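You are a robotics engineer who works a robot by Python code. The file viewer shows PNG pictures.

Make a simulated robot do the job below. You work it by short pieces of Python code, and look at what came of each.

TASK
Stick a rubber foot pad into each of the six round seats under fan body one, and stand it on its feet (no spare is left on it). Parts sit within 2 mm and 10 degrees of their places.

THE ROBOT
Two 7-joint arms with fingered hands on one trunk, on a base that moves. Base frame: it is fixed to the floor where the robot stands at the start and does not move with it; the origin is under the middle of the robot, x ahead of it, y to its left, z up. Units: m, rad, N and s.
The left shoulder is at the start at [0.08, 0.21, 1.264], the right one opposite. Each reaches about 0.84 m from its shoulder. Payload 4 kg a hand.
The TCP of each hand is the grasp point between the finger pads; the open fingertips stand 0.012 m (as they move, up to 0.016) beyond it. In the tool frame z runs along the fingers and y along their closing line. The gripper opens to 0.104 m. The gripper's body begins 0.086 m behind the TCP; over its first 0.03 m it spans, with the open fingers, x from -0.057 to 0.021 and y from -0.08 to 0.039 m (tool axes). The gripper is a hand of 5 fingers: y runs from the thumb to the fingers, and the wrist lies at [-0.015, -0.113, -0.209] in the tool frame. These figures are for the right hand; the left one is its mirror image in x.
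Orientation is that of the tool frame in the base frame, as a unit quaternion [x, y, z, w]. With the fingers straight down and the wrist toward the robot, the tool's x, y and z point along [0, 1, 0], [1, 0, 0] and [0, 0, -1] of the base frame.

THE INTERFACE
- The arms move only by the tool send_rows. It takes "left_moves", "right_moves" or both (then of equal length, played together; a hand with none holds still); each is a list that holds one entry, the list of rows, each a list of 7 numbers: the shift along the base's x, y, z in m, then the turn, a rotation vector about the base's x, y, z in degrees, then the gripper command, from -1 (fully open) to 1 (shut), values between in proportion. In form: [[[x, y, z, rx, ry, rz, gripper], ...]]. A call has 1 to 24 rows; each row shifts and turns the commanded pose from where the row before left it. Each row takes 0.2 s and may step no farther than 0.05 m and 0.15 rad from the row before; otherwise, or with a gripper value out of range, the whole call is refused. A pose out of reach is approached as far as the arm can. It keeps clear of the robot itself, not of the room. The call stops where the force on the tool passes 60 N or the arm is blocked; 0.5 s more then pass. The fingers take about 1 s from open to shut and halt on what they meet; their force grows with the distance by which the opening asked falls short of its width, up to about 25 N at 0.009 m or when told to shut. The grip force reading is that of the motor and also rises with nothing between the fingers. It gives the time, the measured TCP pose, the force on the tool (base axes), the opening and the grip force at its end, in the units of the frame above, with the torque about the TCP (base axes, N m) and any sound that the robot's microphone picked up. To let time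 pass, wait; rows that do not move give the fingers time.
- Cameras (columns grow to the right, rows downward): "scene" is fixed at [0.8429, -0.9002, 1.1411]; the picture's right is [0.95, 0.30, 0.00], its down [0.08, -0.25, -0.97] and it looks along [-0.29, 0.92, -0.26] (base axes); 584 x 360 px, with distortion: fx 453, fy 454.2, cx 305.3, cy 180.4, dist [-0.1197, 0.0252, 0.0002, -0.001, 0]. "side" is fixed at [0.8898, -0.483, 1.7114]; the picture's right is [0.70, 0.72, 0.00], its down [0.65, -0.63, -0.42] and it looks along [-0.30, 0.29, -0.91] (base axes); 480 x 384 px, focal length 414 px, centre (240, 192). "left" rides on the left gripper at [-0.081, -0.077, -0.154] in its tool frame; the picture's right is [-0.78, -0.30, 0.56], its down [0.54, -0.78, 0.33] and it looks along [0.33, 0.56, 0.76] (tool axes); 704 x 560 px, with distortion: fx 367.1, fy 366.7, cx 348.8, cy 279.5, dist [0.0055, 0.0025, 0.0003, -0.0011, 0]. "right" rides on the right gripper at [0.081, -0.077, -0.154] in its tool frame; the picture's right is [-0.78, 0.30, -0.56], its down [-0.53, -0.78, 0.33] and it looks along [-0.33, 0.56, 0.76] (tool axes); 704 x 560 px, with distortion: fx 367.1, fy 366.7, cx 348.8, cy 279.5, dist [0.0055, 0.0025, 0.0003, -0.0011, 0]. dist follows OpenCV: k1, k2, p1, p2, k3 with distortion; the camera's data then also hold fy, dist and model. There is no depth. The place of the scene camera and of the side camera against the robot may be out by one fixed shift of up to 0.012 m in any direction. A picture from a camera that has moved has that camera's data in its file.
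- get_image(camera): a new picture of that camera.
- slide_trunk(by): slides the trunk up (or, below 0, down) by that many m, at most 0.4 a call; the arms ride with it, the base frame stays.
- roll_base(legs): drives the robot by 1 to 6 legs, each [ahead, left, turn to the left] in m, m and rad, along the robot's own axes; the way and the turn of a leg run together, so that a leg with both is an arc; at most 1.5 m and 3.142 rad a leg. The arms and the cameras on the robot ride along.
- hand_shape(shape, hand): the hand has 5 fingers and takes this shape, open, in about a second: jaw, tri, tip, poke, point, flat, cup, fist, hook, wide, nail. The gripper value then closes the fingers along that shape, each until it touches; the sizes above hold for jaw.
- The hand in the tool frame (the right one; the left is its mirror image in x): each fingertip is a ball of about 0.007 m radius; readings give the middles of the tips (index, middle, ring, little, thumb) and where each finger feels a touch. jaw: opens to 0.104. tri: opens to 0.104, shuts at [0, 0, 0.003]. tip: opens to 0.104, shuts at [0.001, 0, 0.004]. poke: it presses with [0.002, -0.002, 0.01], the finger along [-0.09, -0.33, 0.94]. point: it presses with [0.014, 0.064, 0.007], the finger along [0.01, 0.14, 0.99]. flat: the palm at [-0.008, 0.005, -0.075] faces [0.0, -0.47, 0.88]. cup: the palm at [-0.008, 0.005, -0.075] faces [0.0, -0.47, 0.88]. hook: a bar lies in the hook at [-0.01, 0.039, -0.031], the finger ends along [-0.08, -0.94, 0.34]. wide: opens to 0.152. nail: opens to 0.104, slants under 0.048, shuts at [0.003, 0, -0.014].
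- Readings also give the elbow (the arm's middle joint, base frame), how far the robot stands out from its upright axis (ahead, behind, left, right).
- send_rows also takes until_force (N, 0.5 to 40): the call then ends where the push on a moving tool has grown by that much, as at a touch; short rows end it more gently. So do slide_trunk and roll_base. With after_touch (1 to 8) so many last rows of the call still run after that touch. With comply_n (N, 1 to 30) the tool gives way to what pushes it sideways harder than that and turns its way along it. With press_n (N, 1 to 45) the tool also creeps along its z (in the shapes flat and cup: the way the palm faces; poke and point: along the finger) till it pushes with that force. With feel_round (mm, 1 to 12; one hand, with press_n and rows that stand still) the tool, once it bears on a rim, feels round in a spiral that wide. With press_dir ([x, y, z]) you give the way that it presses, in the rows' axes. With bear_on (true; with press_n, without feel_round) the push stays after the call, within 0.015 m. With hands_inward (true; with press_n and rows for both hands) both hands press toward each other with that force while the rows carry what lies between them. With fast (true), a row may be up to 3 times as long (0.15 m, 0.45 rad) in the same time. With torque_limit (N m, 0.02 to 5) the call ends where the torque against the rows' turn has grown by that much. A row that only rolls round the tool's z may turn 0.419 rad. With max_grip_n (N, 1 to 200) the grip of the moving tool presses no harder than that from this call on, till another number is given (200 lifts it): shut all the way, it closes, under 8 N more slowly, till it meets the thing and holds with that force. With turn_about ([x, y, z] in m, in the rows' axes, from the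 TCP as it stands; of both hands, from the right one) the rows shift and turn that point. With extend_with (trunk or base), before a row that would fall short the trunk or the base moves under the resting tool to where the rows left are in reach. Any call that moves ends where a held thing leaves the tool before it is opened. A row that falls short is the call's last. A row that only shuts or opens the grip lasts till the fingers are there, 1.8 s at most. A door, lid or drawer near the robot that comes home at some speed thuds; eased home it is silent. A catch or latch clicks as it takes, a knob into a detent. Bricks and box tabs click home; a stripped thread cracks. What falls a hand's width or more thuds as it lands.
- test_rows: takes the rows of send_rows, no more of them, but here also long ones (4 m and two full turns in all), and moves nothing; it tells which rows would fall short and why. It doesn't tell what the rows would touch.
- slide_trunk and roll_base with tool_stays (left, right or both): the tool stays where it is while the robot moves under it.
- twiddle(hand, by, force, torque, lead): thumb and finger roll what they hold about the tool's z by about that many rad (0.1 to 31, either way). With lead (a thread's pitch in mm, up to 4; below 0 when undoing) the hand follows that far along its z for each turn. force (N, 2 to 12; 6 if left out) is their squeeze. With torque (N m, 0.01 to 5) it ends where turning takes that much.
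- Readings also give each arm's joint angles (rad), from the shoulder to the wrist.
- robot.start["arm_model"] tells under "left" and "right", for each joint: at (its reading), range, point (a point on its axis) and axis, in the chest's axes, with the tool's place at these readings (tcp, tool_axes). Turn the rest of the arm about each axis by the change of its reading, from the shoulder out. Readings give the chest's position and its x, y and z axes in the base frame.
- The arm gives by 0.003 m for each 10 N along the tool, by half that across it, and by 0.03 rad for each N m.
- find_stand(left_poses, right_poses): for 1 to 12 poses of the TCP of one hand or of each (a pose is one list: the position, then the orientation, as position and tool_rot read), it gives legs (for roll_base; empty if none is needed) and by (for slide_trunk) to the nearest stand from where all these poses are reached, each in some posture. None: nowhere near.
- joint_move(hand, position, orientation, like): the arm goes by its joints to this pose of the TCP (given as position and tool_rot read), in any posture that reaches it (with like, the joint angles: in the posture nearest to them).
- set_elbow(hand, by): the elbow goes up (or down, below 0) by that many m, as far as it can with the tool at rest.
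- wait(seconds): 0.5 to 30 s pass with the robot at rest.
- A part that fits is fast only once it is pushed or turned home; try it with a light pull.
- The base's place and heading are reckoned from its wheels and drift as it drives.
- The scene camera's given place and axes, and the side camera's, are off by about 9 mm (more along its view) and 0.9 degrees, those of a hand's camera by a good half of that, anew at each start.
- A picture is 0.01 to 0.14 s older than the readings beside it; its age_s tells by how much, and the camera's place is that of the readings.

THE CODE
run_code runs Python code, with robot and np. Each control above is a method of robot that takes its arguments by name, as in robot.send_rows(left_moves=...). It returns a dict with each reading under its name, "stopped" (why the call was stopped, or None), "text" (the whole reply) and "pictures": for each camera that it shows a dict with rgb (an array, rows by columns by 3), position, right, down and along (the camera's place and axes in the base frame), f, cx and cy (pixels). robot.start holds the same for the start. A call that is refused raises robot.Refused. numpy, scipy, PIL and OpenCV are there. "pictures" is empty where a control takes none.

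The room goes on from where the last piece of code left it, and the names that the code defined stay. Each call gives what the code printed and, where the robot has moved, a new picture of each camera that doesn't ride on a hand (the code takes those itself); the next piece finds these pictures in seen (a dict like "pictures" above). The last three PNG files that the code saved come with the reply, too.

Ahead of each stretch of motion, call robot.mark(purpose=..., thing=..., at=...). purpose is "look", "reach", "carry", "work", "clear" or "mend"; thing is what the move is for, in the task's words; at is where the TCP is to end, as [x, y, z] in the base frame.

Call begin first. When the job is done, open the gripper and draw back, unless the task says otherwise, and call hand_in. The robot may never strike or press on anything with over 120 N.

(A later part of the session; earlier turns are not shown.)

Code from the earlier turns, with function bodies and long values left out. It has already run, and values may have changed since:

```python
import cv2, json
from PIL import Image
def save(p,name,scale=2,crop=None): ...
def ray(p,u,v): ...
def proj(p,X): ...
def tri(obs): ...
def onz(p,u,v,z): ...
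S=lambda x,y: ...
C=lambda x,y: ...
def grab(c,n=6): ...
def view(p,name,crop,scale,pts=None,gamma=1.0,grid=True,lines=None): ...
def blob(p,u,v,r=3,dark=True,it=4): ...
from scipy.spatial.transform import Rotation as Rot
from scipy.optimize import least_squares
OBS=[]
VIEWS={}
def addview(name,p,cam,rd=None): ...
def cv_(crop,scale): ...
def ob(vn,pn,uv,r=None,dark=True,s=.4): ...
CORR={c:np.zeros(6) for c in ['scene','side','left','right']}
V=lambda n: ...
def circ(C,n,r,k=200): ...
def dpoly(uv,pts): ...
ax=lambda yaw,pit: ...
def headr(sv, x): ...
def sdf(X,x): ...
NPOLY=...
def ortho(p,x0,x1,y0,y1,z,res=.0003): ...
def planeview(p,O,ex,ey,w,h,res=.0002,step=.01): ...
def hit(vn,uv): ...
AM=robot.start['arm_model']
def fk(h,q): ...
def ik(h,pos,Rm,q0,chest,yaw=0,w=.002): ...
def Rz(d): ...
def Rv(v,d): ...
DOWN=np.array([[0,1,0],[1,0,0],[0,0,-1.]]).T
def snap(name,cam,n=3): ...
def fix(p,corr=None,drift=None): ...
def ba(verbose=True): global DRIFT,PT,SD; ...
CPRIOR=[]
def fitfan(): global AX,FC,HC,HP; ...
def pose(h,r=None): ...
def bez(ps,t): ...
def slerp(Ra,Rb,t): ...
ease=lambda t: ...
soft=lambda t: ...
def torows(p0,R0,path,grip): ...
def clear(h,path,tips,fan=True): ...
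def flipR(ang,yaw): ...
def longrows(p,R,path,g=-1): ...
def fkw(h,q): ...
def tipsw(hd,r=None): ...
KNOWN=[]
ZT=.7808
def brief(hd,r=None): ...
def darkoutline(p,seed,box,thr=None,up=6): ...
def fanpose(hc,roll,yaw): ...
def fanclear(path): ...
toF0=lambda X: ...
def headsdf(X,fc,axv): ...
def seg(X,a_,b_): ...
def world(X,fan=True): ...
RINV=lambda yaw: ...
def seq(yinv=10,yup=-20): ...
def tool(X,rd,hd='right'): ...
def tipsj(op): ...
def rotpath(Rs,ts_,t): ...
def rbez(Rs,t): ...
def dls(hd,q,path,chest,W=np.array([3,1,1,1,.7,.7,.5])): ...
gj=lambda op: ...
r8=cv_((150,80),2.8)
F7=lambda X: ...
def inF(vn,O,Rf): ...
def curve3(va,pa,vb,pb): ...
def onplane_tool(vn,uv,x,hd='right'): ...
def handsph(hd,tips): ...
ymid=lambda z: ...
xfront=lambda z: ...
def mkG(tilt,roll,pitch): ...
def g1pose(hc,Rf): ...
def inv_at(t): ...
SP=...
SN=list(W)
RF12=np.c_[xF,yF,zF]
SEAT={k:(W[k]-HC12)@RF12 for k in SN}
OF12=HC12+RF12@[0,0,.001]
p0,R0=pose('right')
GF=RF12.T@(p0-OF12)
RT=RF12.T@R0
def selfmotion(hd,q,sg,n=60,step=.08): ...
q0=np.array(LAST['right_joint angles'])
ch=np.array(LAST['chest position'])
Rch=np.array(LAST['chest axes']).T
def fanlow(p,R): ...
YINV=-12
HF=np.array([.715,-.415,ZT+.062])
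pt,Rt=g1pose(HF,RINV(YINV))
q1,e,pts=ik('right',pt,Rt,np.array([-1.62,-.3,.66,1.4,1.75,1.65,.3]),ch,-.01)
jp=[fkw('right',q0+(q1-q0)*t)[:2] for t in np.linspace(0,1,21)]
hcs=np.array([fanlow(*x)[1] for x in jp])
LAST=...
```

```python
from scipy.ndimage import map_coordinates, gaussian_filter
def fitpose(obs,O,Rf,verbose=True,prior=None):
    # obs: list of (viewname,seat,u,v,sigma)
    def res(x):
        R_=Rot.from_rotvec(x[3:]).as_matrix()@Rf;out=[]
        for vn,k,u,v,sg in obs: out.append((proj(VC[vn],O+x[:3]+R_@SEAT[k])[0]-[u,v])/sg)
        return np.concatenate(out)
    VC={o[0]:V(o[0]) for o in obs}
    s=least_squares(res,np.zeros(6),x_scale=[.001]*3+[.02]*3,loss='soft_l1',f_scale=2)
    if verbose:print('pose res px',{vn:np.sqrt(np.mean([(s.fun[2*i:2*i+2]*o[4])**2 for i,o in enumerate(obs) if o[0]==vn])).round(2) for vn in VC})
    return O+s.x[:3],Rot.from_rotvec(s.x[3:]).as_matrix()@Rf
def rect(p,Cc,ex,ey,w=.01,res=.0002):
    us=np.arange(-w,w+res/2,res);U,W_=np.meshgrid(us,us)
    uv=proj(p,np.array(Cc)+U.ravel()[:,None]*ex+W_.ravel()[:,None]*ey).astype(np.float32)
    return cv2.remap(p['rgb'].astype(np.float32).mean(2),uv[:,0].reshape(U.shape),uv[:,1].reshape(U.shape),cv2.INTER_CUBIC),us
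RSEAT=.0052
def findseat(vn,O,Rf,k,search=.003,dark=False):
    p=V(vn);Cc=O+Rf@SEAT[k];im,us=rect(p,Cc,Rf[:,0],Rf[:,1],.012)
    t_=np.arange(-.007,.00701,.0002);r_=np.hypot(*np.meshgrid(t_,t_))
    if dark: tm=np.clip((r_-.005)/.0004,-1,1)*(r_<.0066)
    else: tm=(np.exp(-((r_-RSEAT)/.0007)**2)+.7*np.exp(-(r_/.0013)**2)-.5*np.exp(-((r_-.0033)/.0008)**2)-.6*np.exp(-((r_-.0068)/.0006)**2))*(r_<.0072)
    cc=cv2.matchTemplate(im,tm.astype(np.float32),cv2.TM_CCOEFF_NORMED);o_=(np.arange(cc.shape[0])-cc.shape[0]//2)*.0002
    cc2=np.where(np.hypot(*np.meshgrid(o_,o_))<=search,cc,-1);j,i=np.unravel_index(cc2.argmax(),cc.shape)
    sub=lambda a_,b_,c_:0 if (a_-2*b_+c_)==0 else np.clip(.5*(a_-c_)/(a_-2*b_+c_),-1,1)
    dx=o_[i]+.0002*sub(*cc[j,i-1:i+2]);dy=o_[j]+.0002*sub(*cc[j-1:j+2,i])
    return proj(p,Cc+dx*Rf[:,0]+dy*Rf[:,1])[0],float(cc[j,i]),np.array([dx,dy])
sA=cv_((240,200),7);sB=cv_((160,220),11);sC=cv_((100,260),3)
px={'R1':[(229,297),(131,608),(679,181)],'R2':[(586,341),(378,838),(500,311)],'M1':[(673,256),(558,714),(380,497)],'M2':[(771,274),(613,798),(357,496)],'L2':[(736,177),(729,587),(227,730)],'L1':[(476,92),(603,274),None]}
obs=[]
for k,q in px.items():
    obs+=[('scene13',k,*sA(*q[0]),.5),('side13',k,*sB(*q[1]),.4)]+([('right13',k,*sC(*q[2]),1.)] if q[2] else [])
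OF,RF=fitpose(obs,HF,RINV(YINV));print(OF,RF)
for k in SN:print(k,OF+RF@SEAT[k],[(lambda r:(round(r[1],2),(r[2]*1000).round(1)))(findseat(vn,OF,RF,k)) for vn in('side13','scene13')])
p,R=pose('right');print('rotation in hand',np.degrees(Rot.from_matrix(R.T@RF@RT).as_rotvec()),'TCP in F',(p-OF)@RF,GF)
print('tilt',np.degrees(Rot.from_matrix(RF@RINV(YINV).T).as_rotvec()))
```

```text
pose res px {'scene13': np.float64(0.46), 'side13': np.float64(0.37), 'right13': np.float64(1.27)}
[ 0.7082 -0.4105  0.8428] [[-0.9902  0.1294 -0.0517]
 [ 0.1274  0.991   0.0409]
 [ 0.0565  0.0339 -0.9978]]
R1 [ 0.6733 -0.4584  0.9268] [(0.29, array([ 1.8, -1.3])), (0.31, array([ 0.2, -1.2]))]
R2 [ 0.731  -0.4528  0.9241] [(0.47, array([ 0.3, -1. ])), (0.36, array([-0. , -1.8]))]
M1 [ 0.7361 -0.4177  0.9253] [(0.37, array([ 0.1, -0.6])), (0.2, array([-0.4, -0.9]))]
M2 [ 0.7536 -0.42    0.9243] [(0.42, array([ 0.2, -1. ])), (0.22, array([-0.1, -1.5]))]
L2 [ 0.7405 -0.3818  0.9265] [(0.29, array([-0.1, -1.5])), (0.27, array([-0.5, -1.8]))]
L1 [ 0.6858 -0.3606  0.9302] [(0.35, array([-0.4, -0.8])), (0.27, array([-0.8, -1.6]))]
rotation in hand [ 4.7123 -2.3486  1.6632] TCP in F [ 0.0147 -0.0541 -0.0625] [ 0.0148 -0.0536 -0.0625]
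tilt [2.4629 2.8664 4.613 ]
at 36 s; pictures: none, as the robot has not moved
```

```python
p0,R0=pose('right');GF=RF.T@(p0-OF);RT=RF.T@R0
YINV=-8;HF=np.array([OF[0],OF[1],.8352]);pt,Rt=g1pose(HF,Rv([1,0,0],-.5)@RINV(YINV))
pl,Rl=pose('left')
dr=PT['p5']-PT['p0'];LYAW=np.degrees(np.arctan2(dr[0],-dr[1]));print(LYAW);RL=Rz(LYAW)@DOWN
PH=PT['p0']+[0,0,.028]
N=12;tsq=np.arange(1,N+1)/N
lp=[(bez([pl,PH+[-.01,0,.12],PH],soft(t)),slerp(Rl,RL,min(1,soft(t)*1.2))) for t in tsq]
rp=[(p0+(pt-p0)*np.array([ease(min(1,t*1.5))]*2+[ease(t)]),slerp(R0,Rt,ease(min(1,t*1.5)))) for t in tsq]
print(clear('left',lp,[[-.003,.017,-.01],[.009,-.004,-.047],[.0245,-.0085,-.056],[.037,-.009,-.062],[-.003,-.017,-.01]],False))
lrows=torows(pl,Rl,lp,[gj(np.interp(i,[0,7],[.1,.021])) for i in range(N)]);rrows=torows(p0,R0,rp,1)
t_=robot.test_rows(left_moves=[lrows],right_moves=[rrows]);print(t_['text'])
if 'every row' in t_['text']:
    robot.mark(purpose="reach",thing="rubber foot pad 1",at=PT['p0'].tolist())
    LAST=robot.send_rows(left_moves=[lrows],right_moves=[rrows]);brief('right');brief('left')
    snap('left14','left',4);snap('right14','right',2);snap('scene14','scene',4);snap('side14','side',4)
    view(V('left14'),'a.png',(260,260,500,480),5.5,gamma=.8,pts=np.r_[tipsw('left')[[0,4]],[PT['p%d'%i] for i in range(6)]]);view(V('scene14'),'b.png',(380,180,480,310),9,gamma=.8,pts=tipsw('left')[[0,4]]);view(V('left14'),'c.png',(0,0,704,560),1.5)
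```

```text
15.457924987301867
{'bench': (0.055, 11, 35), 'nest': (0.0419, 11, 35), 'sheet': (0.1828, 11, 33), 'fan2': (0.3298, 11, 50), 'fan2feet': (0.3452, 11, 50)}
every row is in reach
left fingertips at the last pose, as now bent (base frame): [[0.906, -0.148, 0.831], [0.846, -0.155, 0.881], [0.838, -0.141, 0.889], [0.834, -0.13, 0.896], [0.794, -0.179, 0.832]]
right fingertips at the last pose, as now bent (base frame): [[0.687, -0.472, 0.906], [0.688, -0.475, 0.889], [0.685, -0.476, 0.873], [0.673, -0.476, 0.859], [0.689, -0.449, 0.897]]
t 39.5 stop None {'position': [0.6849, -0.4628, 0.8987], 'tool_rot': [0.696, 0.011, 0.712, 0.085], 'wrist_force': [0.0, 0.3, -3.9], 'ft_torque': [-0.15, 0.09, 0.03], 'opening': 0.0114, 'grip_force': 25.5, 'fingertips': [[0.0059, 0.0109, 0.0022], [-0.0122, 0.0119, 0.0029], [-0.0283, 0.0111, 0.0001], [-0.0421, 0.0102, -0.0116], [0.0, -0.0109, 0.0014]], 'touch': [[0.0062, 0.0062, 0.0034], [-0.0122, 0.0075, 0.0035], [-0.0265, 0.0064, 0.0012], None, [-0.0003, -0.0081, 0.0021]], 'joint angles': [-1.484, -0.272, 0.559, 1.335, 1.653, 1.649, 0.372], "joints allow a turn about the tool's z of": [4.363, -6.283]} {}
t 39.5 stop None {'position': [0.8528, -0.1632, 0.8347], 'tool_rot': [0.605, 0.796, 0.001, 0.002], 'wrist_force': [-0.3, 0.4, 0.2], 'ft_torque': [0.02, 0.01, 0.0], 'opening': 0.0218, 'grip_force': 0.0, 'fingertips': [[-0.0033, 0.0182, -0.0145], [0.009, -0.0043, -0.047], [0.0248, -0.0076, -0.0549], [0.0361, -0.0084, -0.061], [-0.0026, -0.0191, -0.0154]], 'joint angles': [-0.316, 0.531, -0.058, 1.14, -0.379, -1.157, 0.717], "joints allow a turn about the tool's z of": [1.92, -1.222]} {}
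at 40 s; pictures: scene, side, a.png, b.png, c.png
```

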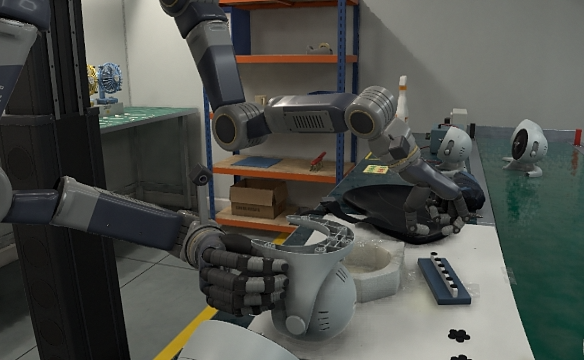

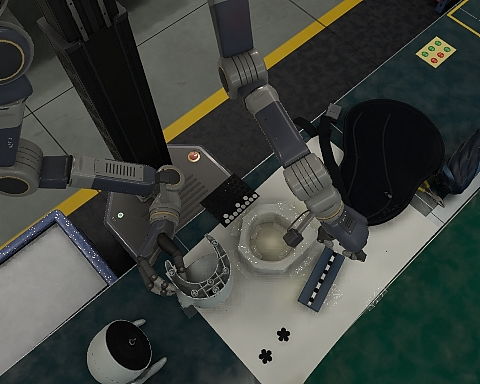

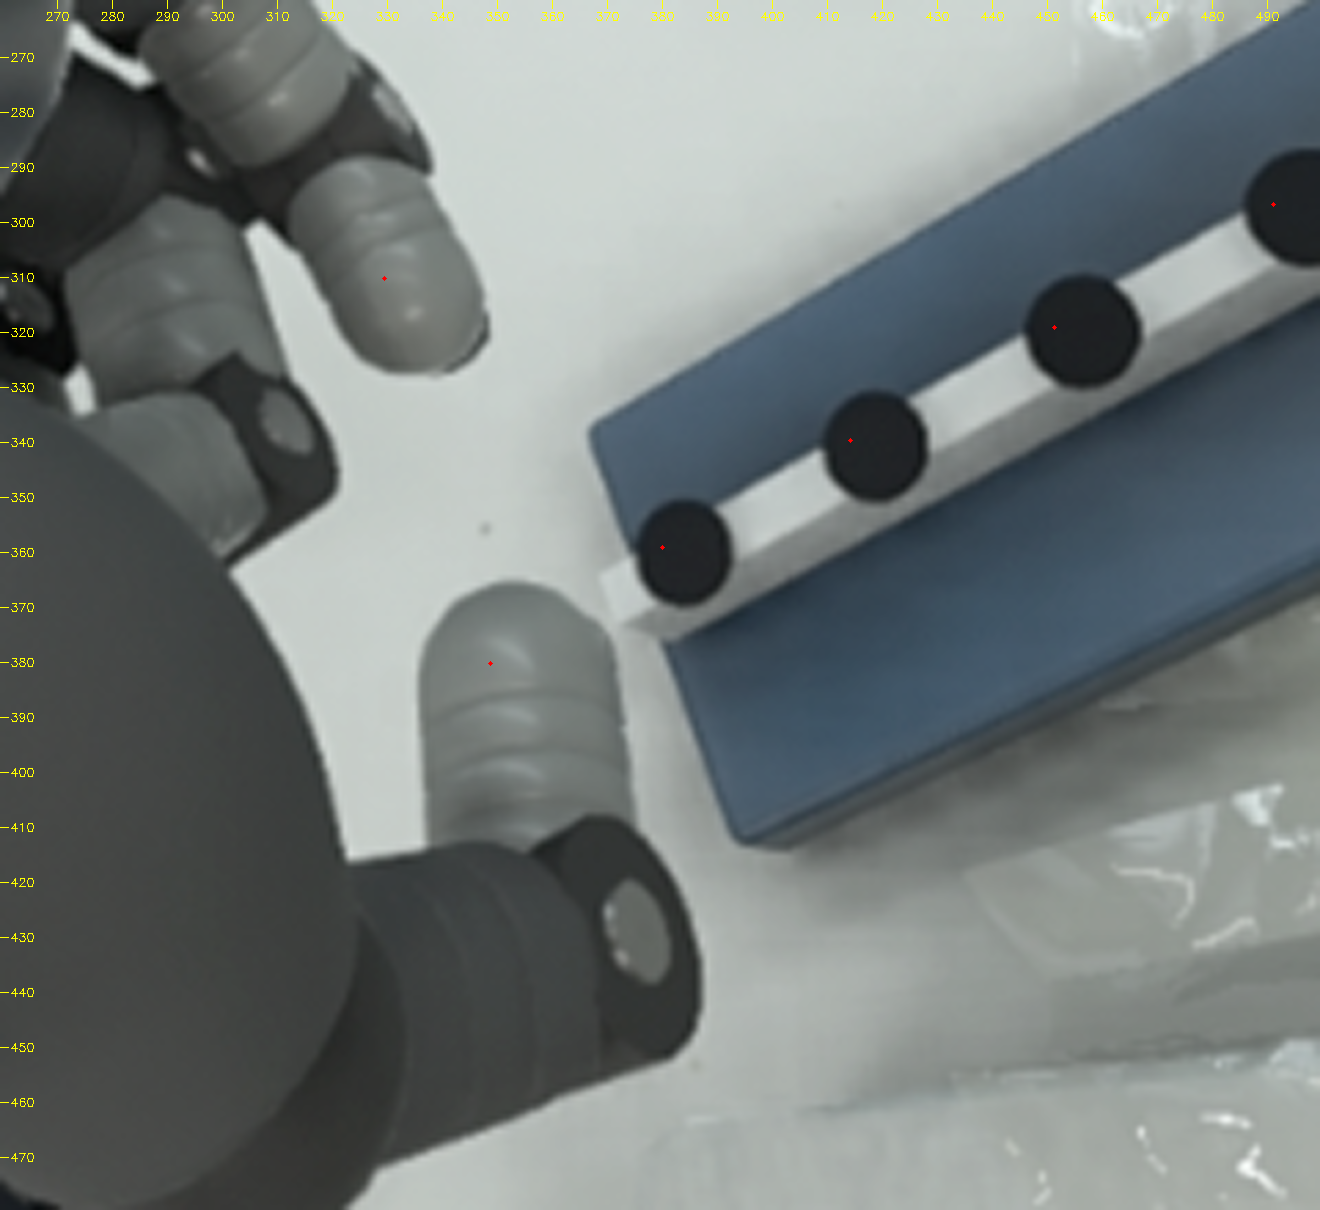

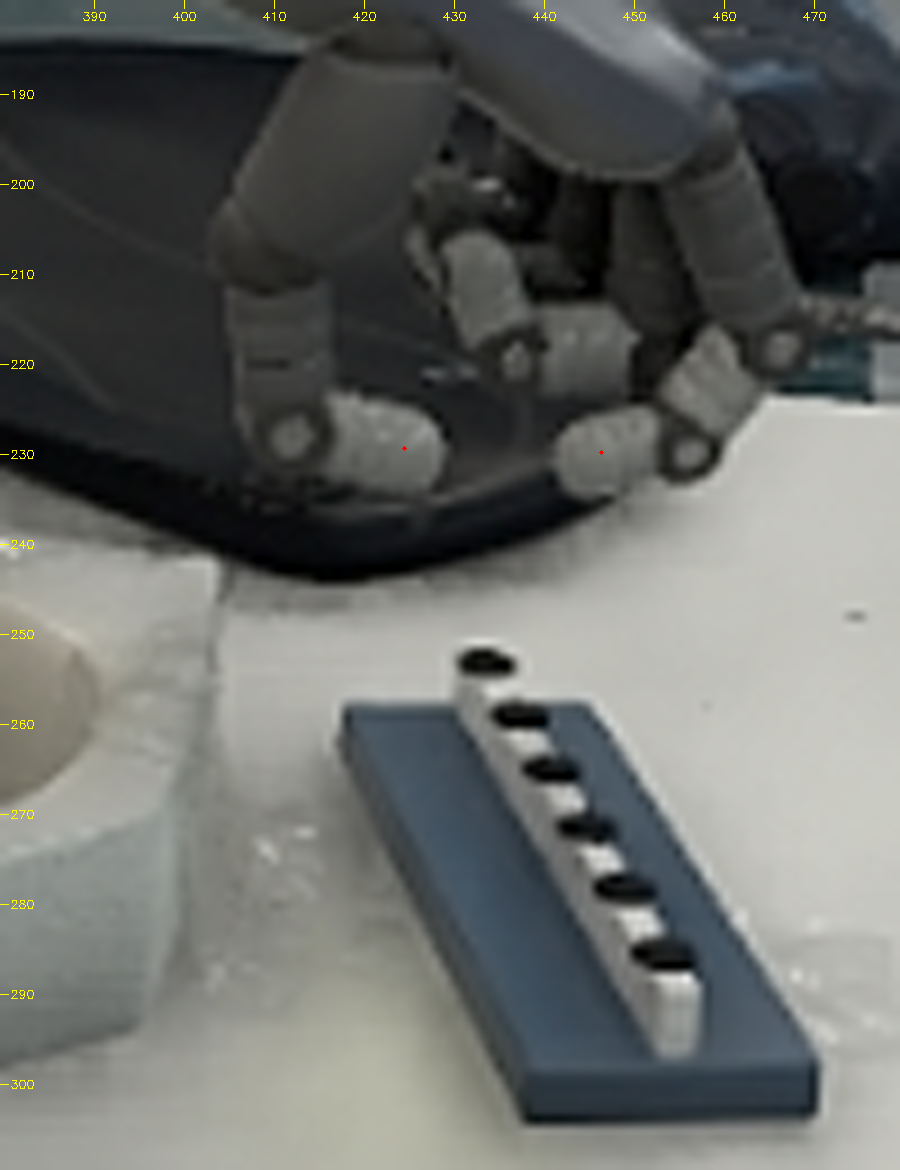

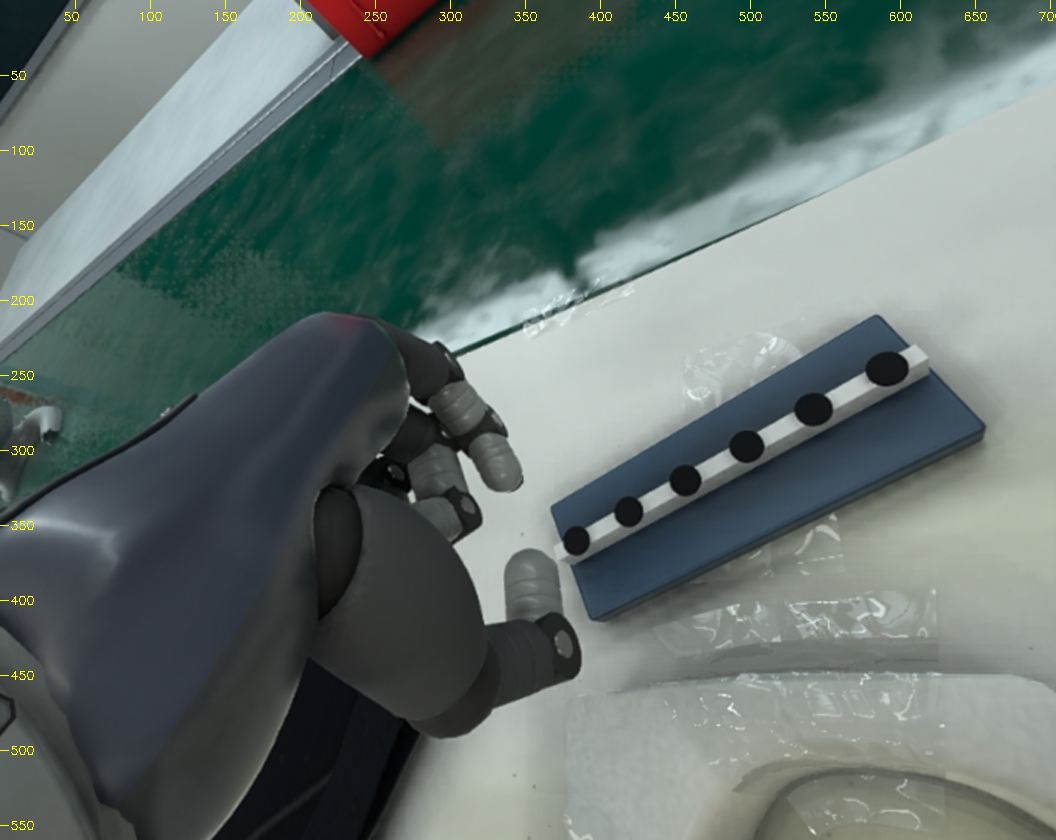

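```python
def edgepts(p,uv,rmax=16,n=48,rmin=4):
    g=p['rgb'].astype(float).mean(2);g=gaussian_filter(g,.4);out=[]
    for a_ in np.linspace(0,2*np.pi,n,endpoint=False):
        rs=np.arange(0,rmax,.1);pr=map_coordinates(g,[uv[1]+rs*np.sin(a_),uv[0]+rs*np.cos(a_)],order=3)
        inn=np.median(pr[:int(rmin*10)]);i=np.argmax(pr>inn+14)
        if i==0:continue
        outv=pr[min(i+18,len(pr)-1)];half=(inn+outv)/2;j=np.argmax(pr>half)
        if j<1 or outv-inn<18:continue
        r_=rs[j-1]+.1*(half-pr[j-1])/(pr[j]-pr[j-1]);out.append([uv[0]+r_*np.cos(a_),uv[1]+r_*np.sin(a_),outv-inn])
    return np.array(out)
def cylsil(p,Cc,r,t,n=(0,0,1)):
    n=np.array(n,float);uv=proj(p,np.r_[circ(Cc+n*t/2,n,r,60),circ(Cc-n*t/2,n,r,60)]).astype(np.float32)
    hull=cv2.convexHull(uv)[:,0,:].astype(float);return np.r_[hull,hull[:1]]
l14=cv_((0,0),1.5)
EP=[]
for i,q in enumerate([(577,540),(629,511),(685,480),(747,446),(814,409),(887,368)]):
    uv=blob(VIEWS['left14'],*l14(*q),r=11);e=edgepts(VIEWS['left14'],uv,19);EP.append(e)
    el=cv2.fitEllipse(e[:,:2].astype(np.float32));OBS.append(('left14','p%d'%i,*el[0],.2));print(np.round(el[0],2),np.round(el[1],2))
lA=cv_((260,260),5.5)
ob('left14','b1',lA(587,431),s=.7);ob('left14','b0',lA(738,840),s=1.);ob('left14','b3',l14(879,314),s=.8);ob('left14','b2',l14(984,426),s=1.)
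TL14=tipsw('left')
KNOWN+=[('left14',TL14[0].copy(),np.array(lA(420,304)),1.2),('left14',TL14[4].copy(),np.array(lA(517,672)),1.2)]
s14=cv_((380,180),9);KNOWN+=[('scene14',TL14[0].copy(),np.array(s14(594,456)),.6),('scene14',TL14[4].copy(),np.array(s14(403,449)),.6)]
T8=tipsw('right',VIEWS['right8']['rd']);KNOWN+=[('right8',T8[0].copy(),np.array(r8(540,647)),1.2),('right8',T8[1].copy(),np.array(r8(611,690)),1.2)]
ba();print(CPRIOR[0](CORR).round(1))
for n in ['p0','p1','p2','p3','p4','p5','b0','f0','m0','d0']:print(n,PT[n],SD[n])
pv=V('left14')
s=least_squares(lambda x:np.concatenate([dpoly(cylsil(pv,PT['p%d'%i]+[x[2+2*i],x[3+2*i],0],x[0],x[1]),EP[i][:,:2]) for i in range(6)]),np.r_[.005,.002,np.zeros(12)],x_scale=.0005,diff_step=None,jac='3-point',loss='soft_l1',f_scale=.3)
def numfit(f,x0,hs,it=8):
    x=np.array(x0,float)
    for k in range(it):
        r_=f(x);J=np.array([(f(x+np.eye(len(x))[i]*hs[i])-f(x-np.eye(len(x))[i]*hs[i]))/(2*hs[i]) for i in range(len(x))]).T
        w=1/np.sqrt(1+(r_/.35)**2);x=x-np.linalg.lstsq(J*w[:,None],r_*w,rcond=None)[0]
    return x,f(x)
x,r_=numfit(lambda x:np.concatenate([dpoly(cylsil(pv,PT['p%d'%i]+[x[2+2*i],x[3+2*i],0],x[0],x[1]),EP[i][:,:2]) for i in range(6)]),np.r_[.005,.002,np.zeros(12)],[1e-4]*14)
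print(x*1000,r_.std())
```

```text
[383.86 360.07] [18.05 19.65]
[418.76 340.77] [19.35 20.39]
[456.47 319.9 ] [20.8  21.16]
[497.4  297.29] [21.53 23.21]
[541.98 272.58] [22.12 25.7 ]
[590.98 245.57] [23.04 28.97]
scene [-3.4088 15.7922  3.6292] [-0.072   1.3076  0.4855]
side [-7.3184 10.9286 11.5319] [-0.6     0.143   0.0477]
left [-4.1448 -3.4531  6.3484] [ 0.0027  0.1765 -0.4956]
right [ 1.7453 -0.1749  4.1036] [-0.4176 -0.1179 -0.127 ]
drift [ 0.0023 -0.0039 -0.0042]
left0 rms 0.26 []
left1 rms 0.2 []
left14 rms 0.15 []
right0 rms 0.24 []
right1 rms 0.18 []
right2 rms 0.32 []
scene0 rms 0.2 []
side0 rms 0.26 []
[-0.1  0.7 -1.   0.  -0.4  0.7 -1.1  0.9 -1.2 -0.  -0.4  1.6 -0.4 -0.2
 -2.5 -2.1  0.1  1.7  0.6 -0.3 -0.6  0.3 -0.6 -0.2 -1.5  0.2]
p0 [ 0.8542 -0.1644  0.8063] [0.0004 0.0004 0.0005]
p1 [ 0.8603 -0.1866  0.8063] [0.0004 0.0004 0.0005]
p2 [ 0.8664 -0.2087  0.8062] [0.0004 0.0004 0.0005]
p3 [ 0.8724 -0.2309  0.8063] [0.0004 0.0004 0.0005]
p4 [ 0.8785 -0.253   0.8062] [0.0004 0.0003 0.0005]
p5 [ 0.8845 -0.2752  0.8064] [0.0004 0.0003 0.0005]
b0 [ 0.828  -0.1599  0.7923] [0.0005 0.0006 0.0006]
f0 [ 0.8914 -0.3654  0.7823] [0.0007 0.0006 0.0011]
m0 [ 0.6185 -0.4599  0.7839] [0.0007 0.0005 0.0023]
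d0 [ 0.6247 -0.1824  0.7831] [0.0004 0.0004 0.0006]
[ 5.3304  1.4891  0.0474 -0.0044  0.0251  0.0763  0.0389  0.0855  0.0339
  0.0582  0.056   0.0816  0.0717  0.0443] 0.13104904083271754
at 40 s; pictures: none, as the robot has not moved
```

```python
A=view(V('left14'),None,(305,275,385,400),9,gamma=.8,pts=TL14[[0,4]]);B=view(V('left1'),None,(370,420,450,545),9,gamma=.7,pts=tipsw('left',VIEWS['left1']['rd'])[[4]])
Image.fromarray(np.hstack([A,B])).save('a.png')
view(V('scene14'),'b.png',(400,212,470,262),20,gamma=.8,pts=TL14[[0,4]])
view(V('scene13'),'c.png',(240,245,305,310),16,gamma=.8,pts=tipsw('right',VIEWS['scene13']['rd'])[:3])
```

```text
at 40 s; pictures: a.png, b.png, c.png
```

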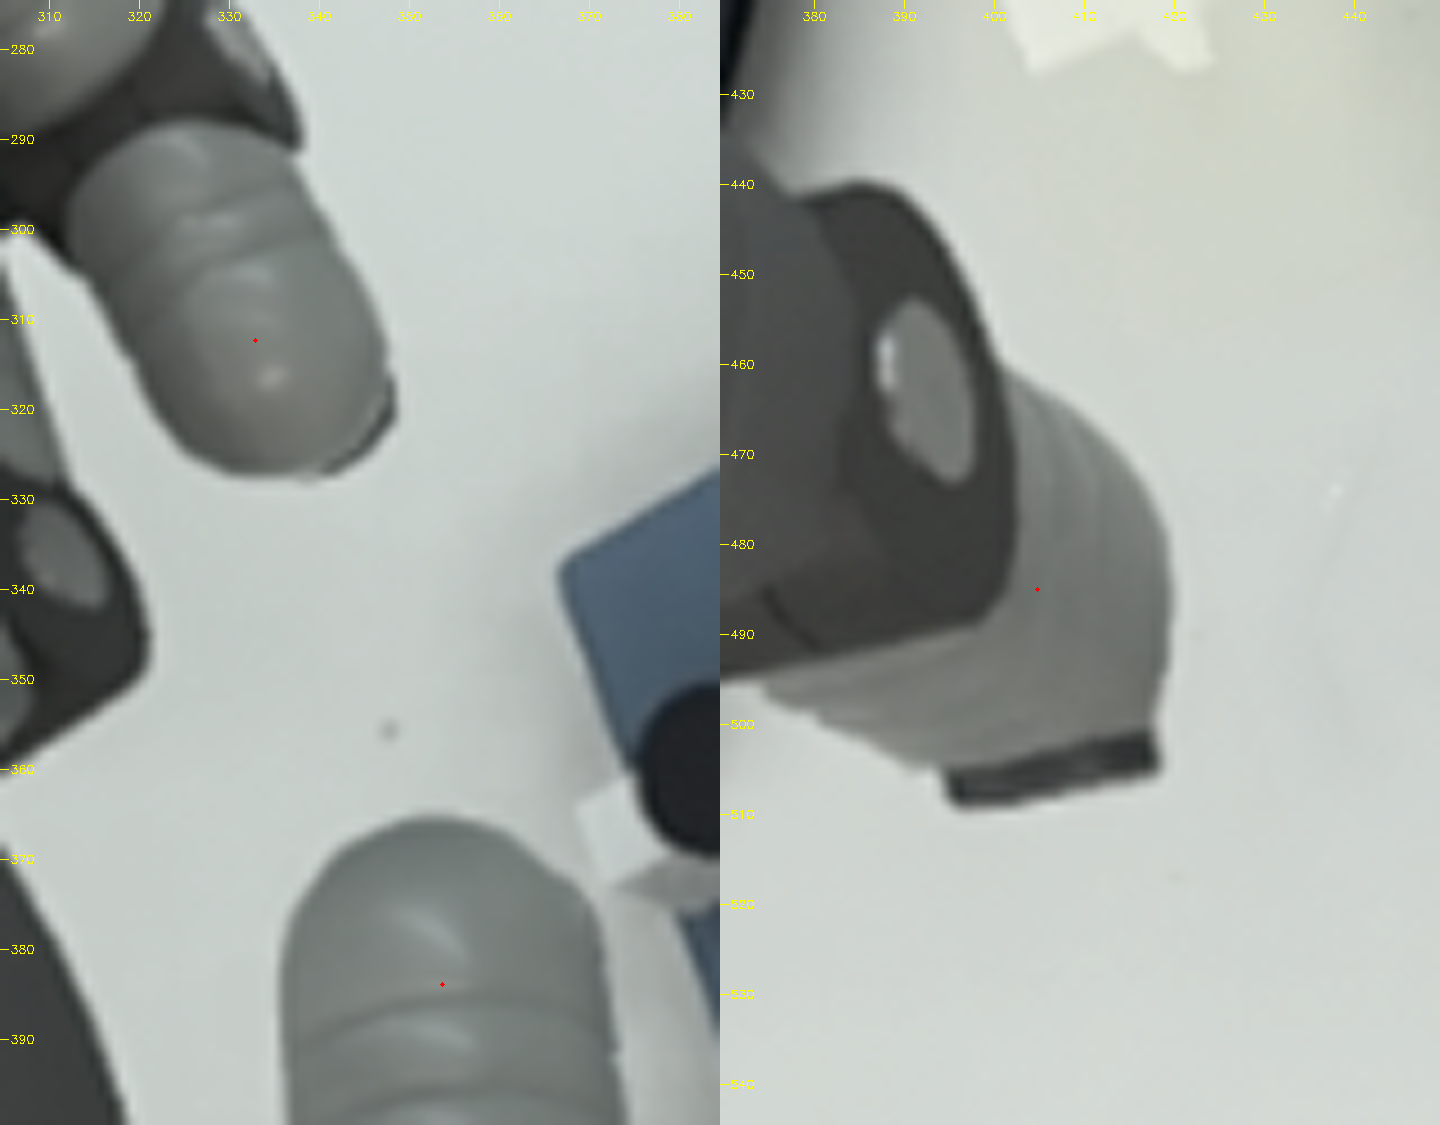

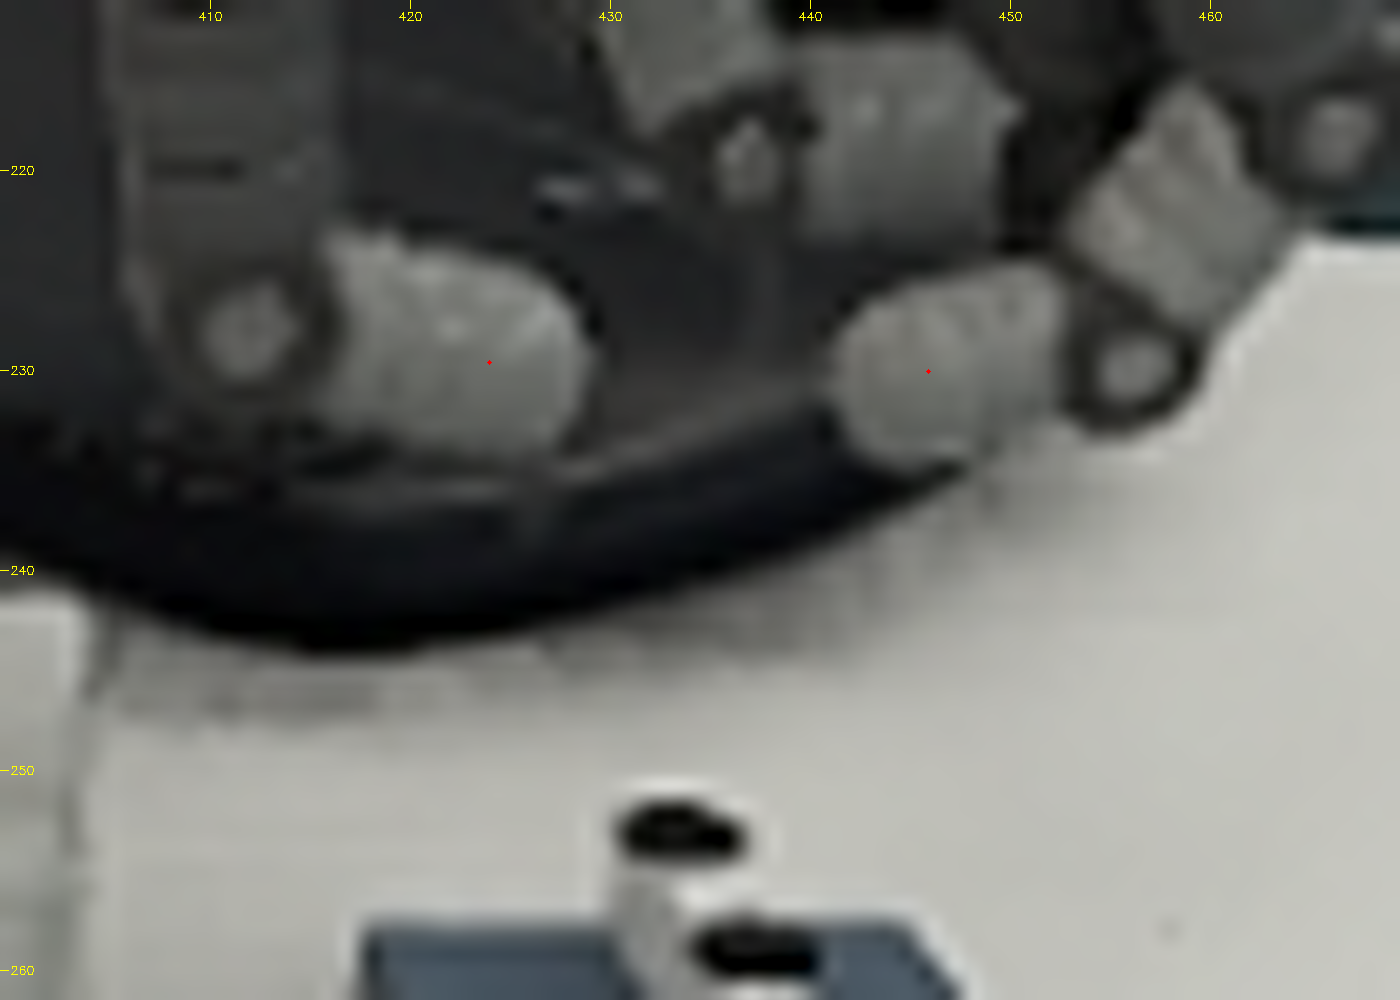

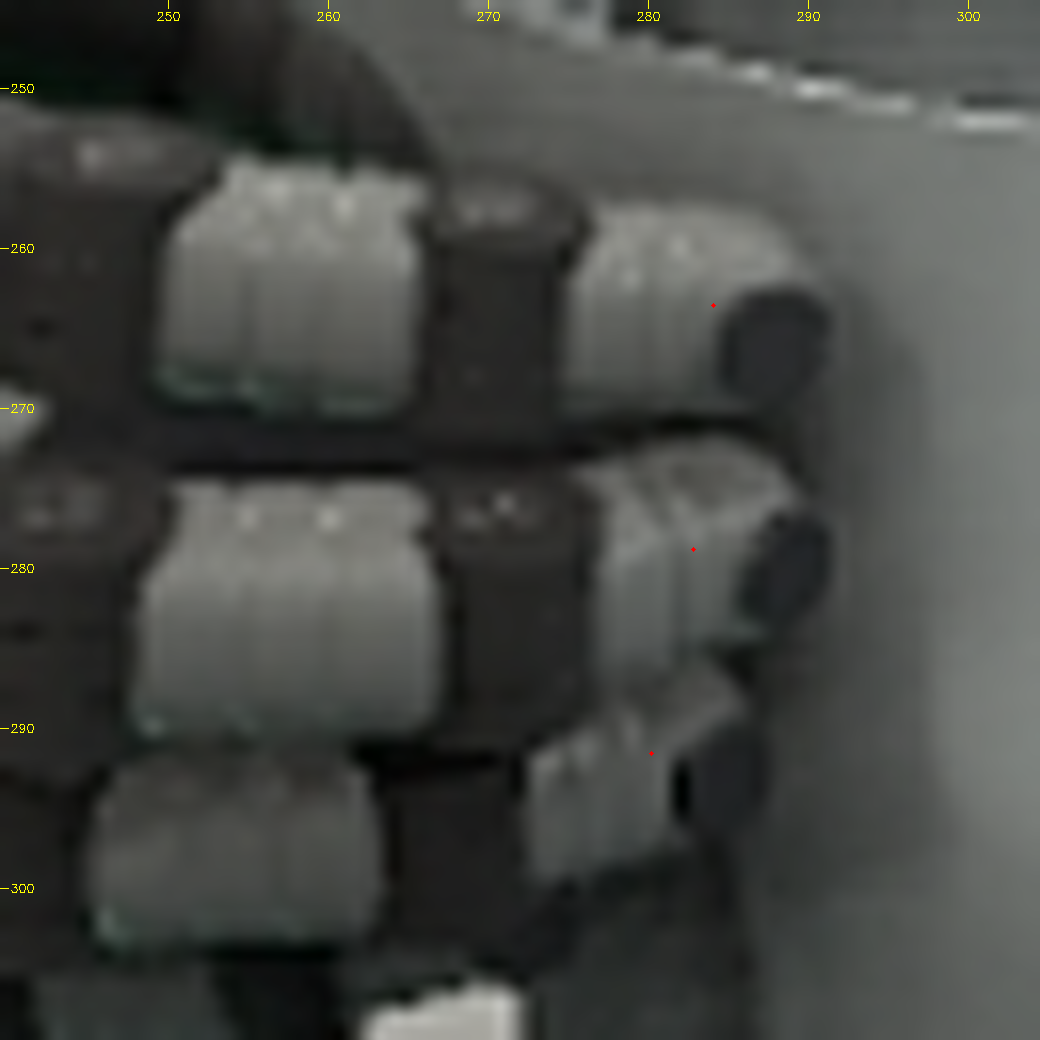

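```python
print(VIEWS['left14']['rd']['left_fingertips'])
for uv in [(348.6,316.2),(348.6,321.3),(346.5,324)]:
    print(uv,[onplane_tool('left14',uv,x,'left').round(4) for x in(-.0063,-.0068,-.0073)])
for uv in [(342.5,327),(338.5,328)]:
    print(uv,[onplane_tool('left14',uv,x,'left').round(4) for x in(-.0033,-.001,0)])
print('joint discs')
for n,a_,b_ in [('iDIP',(331.3,279.7),(456.2,230.0)),('tIP',lA(637,930),(412.0,228.0))]:
    X,e=tri([(V('left14'),*a_),(V('scene14'),*b_)]);print(n,tool(X,VIEWS['left14']['rd'],'left'),e)
# open thumb's nail seen in left1
for uv in [(394.5,505),(396,509.3),(417.5,500.8),(418.5,505.3)]:
    print(uv,[onplane_tool('left1',uv,x,'left').round(4) for x in(-.004,0.0035)])
print('pad0 in tool',tool(PT['p0'],VIEWS['left14']['rd'],'left'))
```

```text
[[-0.0033, 0.0182, -0.0145], [0.009, -0.0043, -0.047], [0.0248, -0.0076, -0.0549], [0.0361, -0.0084, -0.061], [-0.0026, -0.0191, -0.0154]]
(348.6, 316.2) [array([-0.0063,  0.0169, -0.0054]), array([-0.0068,  0.0163, -0.0065]), array([-0.0073,  0.0157, -0.0075])]
(348.6, 321.3) [array([-0.0063,  0.0133, -0.0074]), array([-0.0068,  0.0127, -0.0084]), array([-0.0073,  0.0121, -0.0094])]
(346.5, 324) [array([-0.0063,  0.0108, -0.0106]), array([-0.0068,  0.0102, -0.0116]), array([-0.0073,  0.0097, -0.0126])]
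(342.5, 327) [array([-0.0033,  0.011 , -0.0098]), array([-0.001 ,  0.0136, -0.0053]), array([ 0.    ,  0.0147, -0.0034])]
(338.5, 328) [array([-0.0033,  0.0093, -0.0141]), array([-0.001 ,  0.0118, -0.0097]), array([ 0.    ,  0.0129, -0.0078])]
joint discs
iDIP [-0.0094  0.0337 -0.0168] [0.0, 0.0]
tIP [-0.0086 -0.041  -0.0208] [0.0001, 0.0001]
(394.5, 505) [array([-0.004 , -0.0651, -0.0179]), array([ 0.0035, -0.0646, -0.0039])]
(396, 509.3) [array([-0.004 , -0.0664, -0.0178]), array([ 0.0035, -0.0661, -0.0038])]
(417.5, 500.8) [array([-0.004 , -0.0659,  0.0013]), array([ 0.0035, -0.0655,  0.0173])]
(418.5, 505.3) [array([-0.004 , -0.0674,  0.0008]), array([ 0.0035, -0.0671,  0.0167])]
pad0 in tool [-0.0015  0.0009  0.0284]
at 40 s; pictures: none, as the robot has not moved
```

```python
view(V('scene14'),'a.png',(240,200,400,350),7,gamma=.8);view(V('side14'),'b.png',(160,220,260,320),11,gamma=.8);view(V('right14'),'c.png',(140,280,380,540),4.5,gamma=.8)
p,R=pose('right');RFp=R@RT.T;OFp=p-RFp@GF;print(OFp,np.degrees(Rot.from_matrix(RFp@RINV(YINV).T).as_rotvec()))
for k in SN:print(k,[(lambda r:(round(r[1],2),(r[2]*1000).round(1)))(findseat(vn,OFp,RFp,k,.004)) for vn in('side14','scene14')])
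```

```text
[ 0.7074 -0.4123  0.8354] [-0.8677 -0.0402 -0.3799]
R1 [(0.2, array([1.6, 0.2])), (0.3, array([1.6, 3.4]))]
R2 [(0.43, array([1.4, 1.3])), (0.33, array([-0.2,  1.4]))]
M1 [(0.39, array([0.9, 1.4])), (0.18, array([-0.4,  3. ]))]
M2 [(0.4, array([0.7, 1.4])), (0.13, array([1.8, 3.8]))]
L2 [(0.36, array([1.7, 1.2])), (0.39, array([1.2, 4. ]))]
L1 [(0.24, array([-3.2, -1.5])), (0.12, array([-1.6, -0.8]))]
at 40 s; pictures: a.png, b.png, c.png
```

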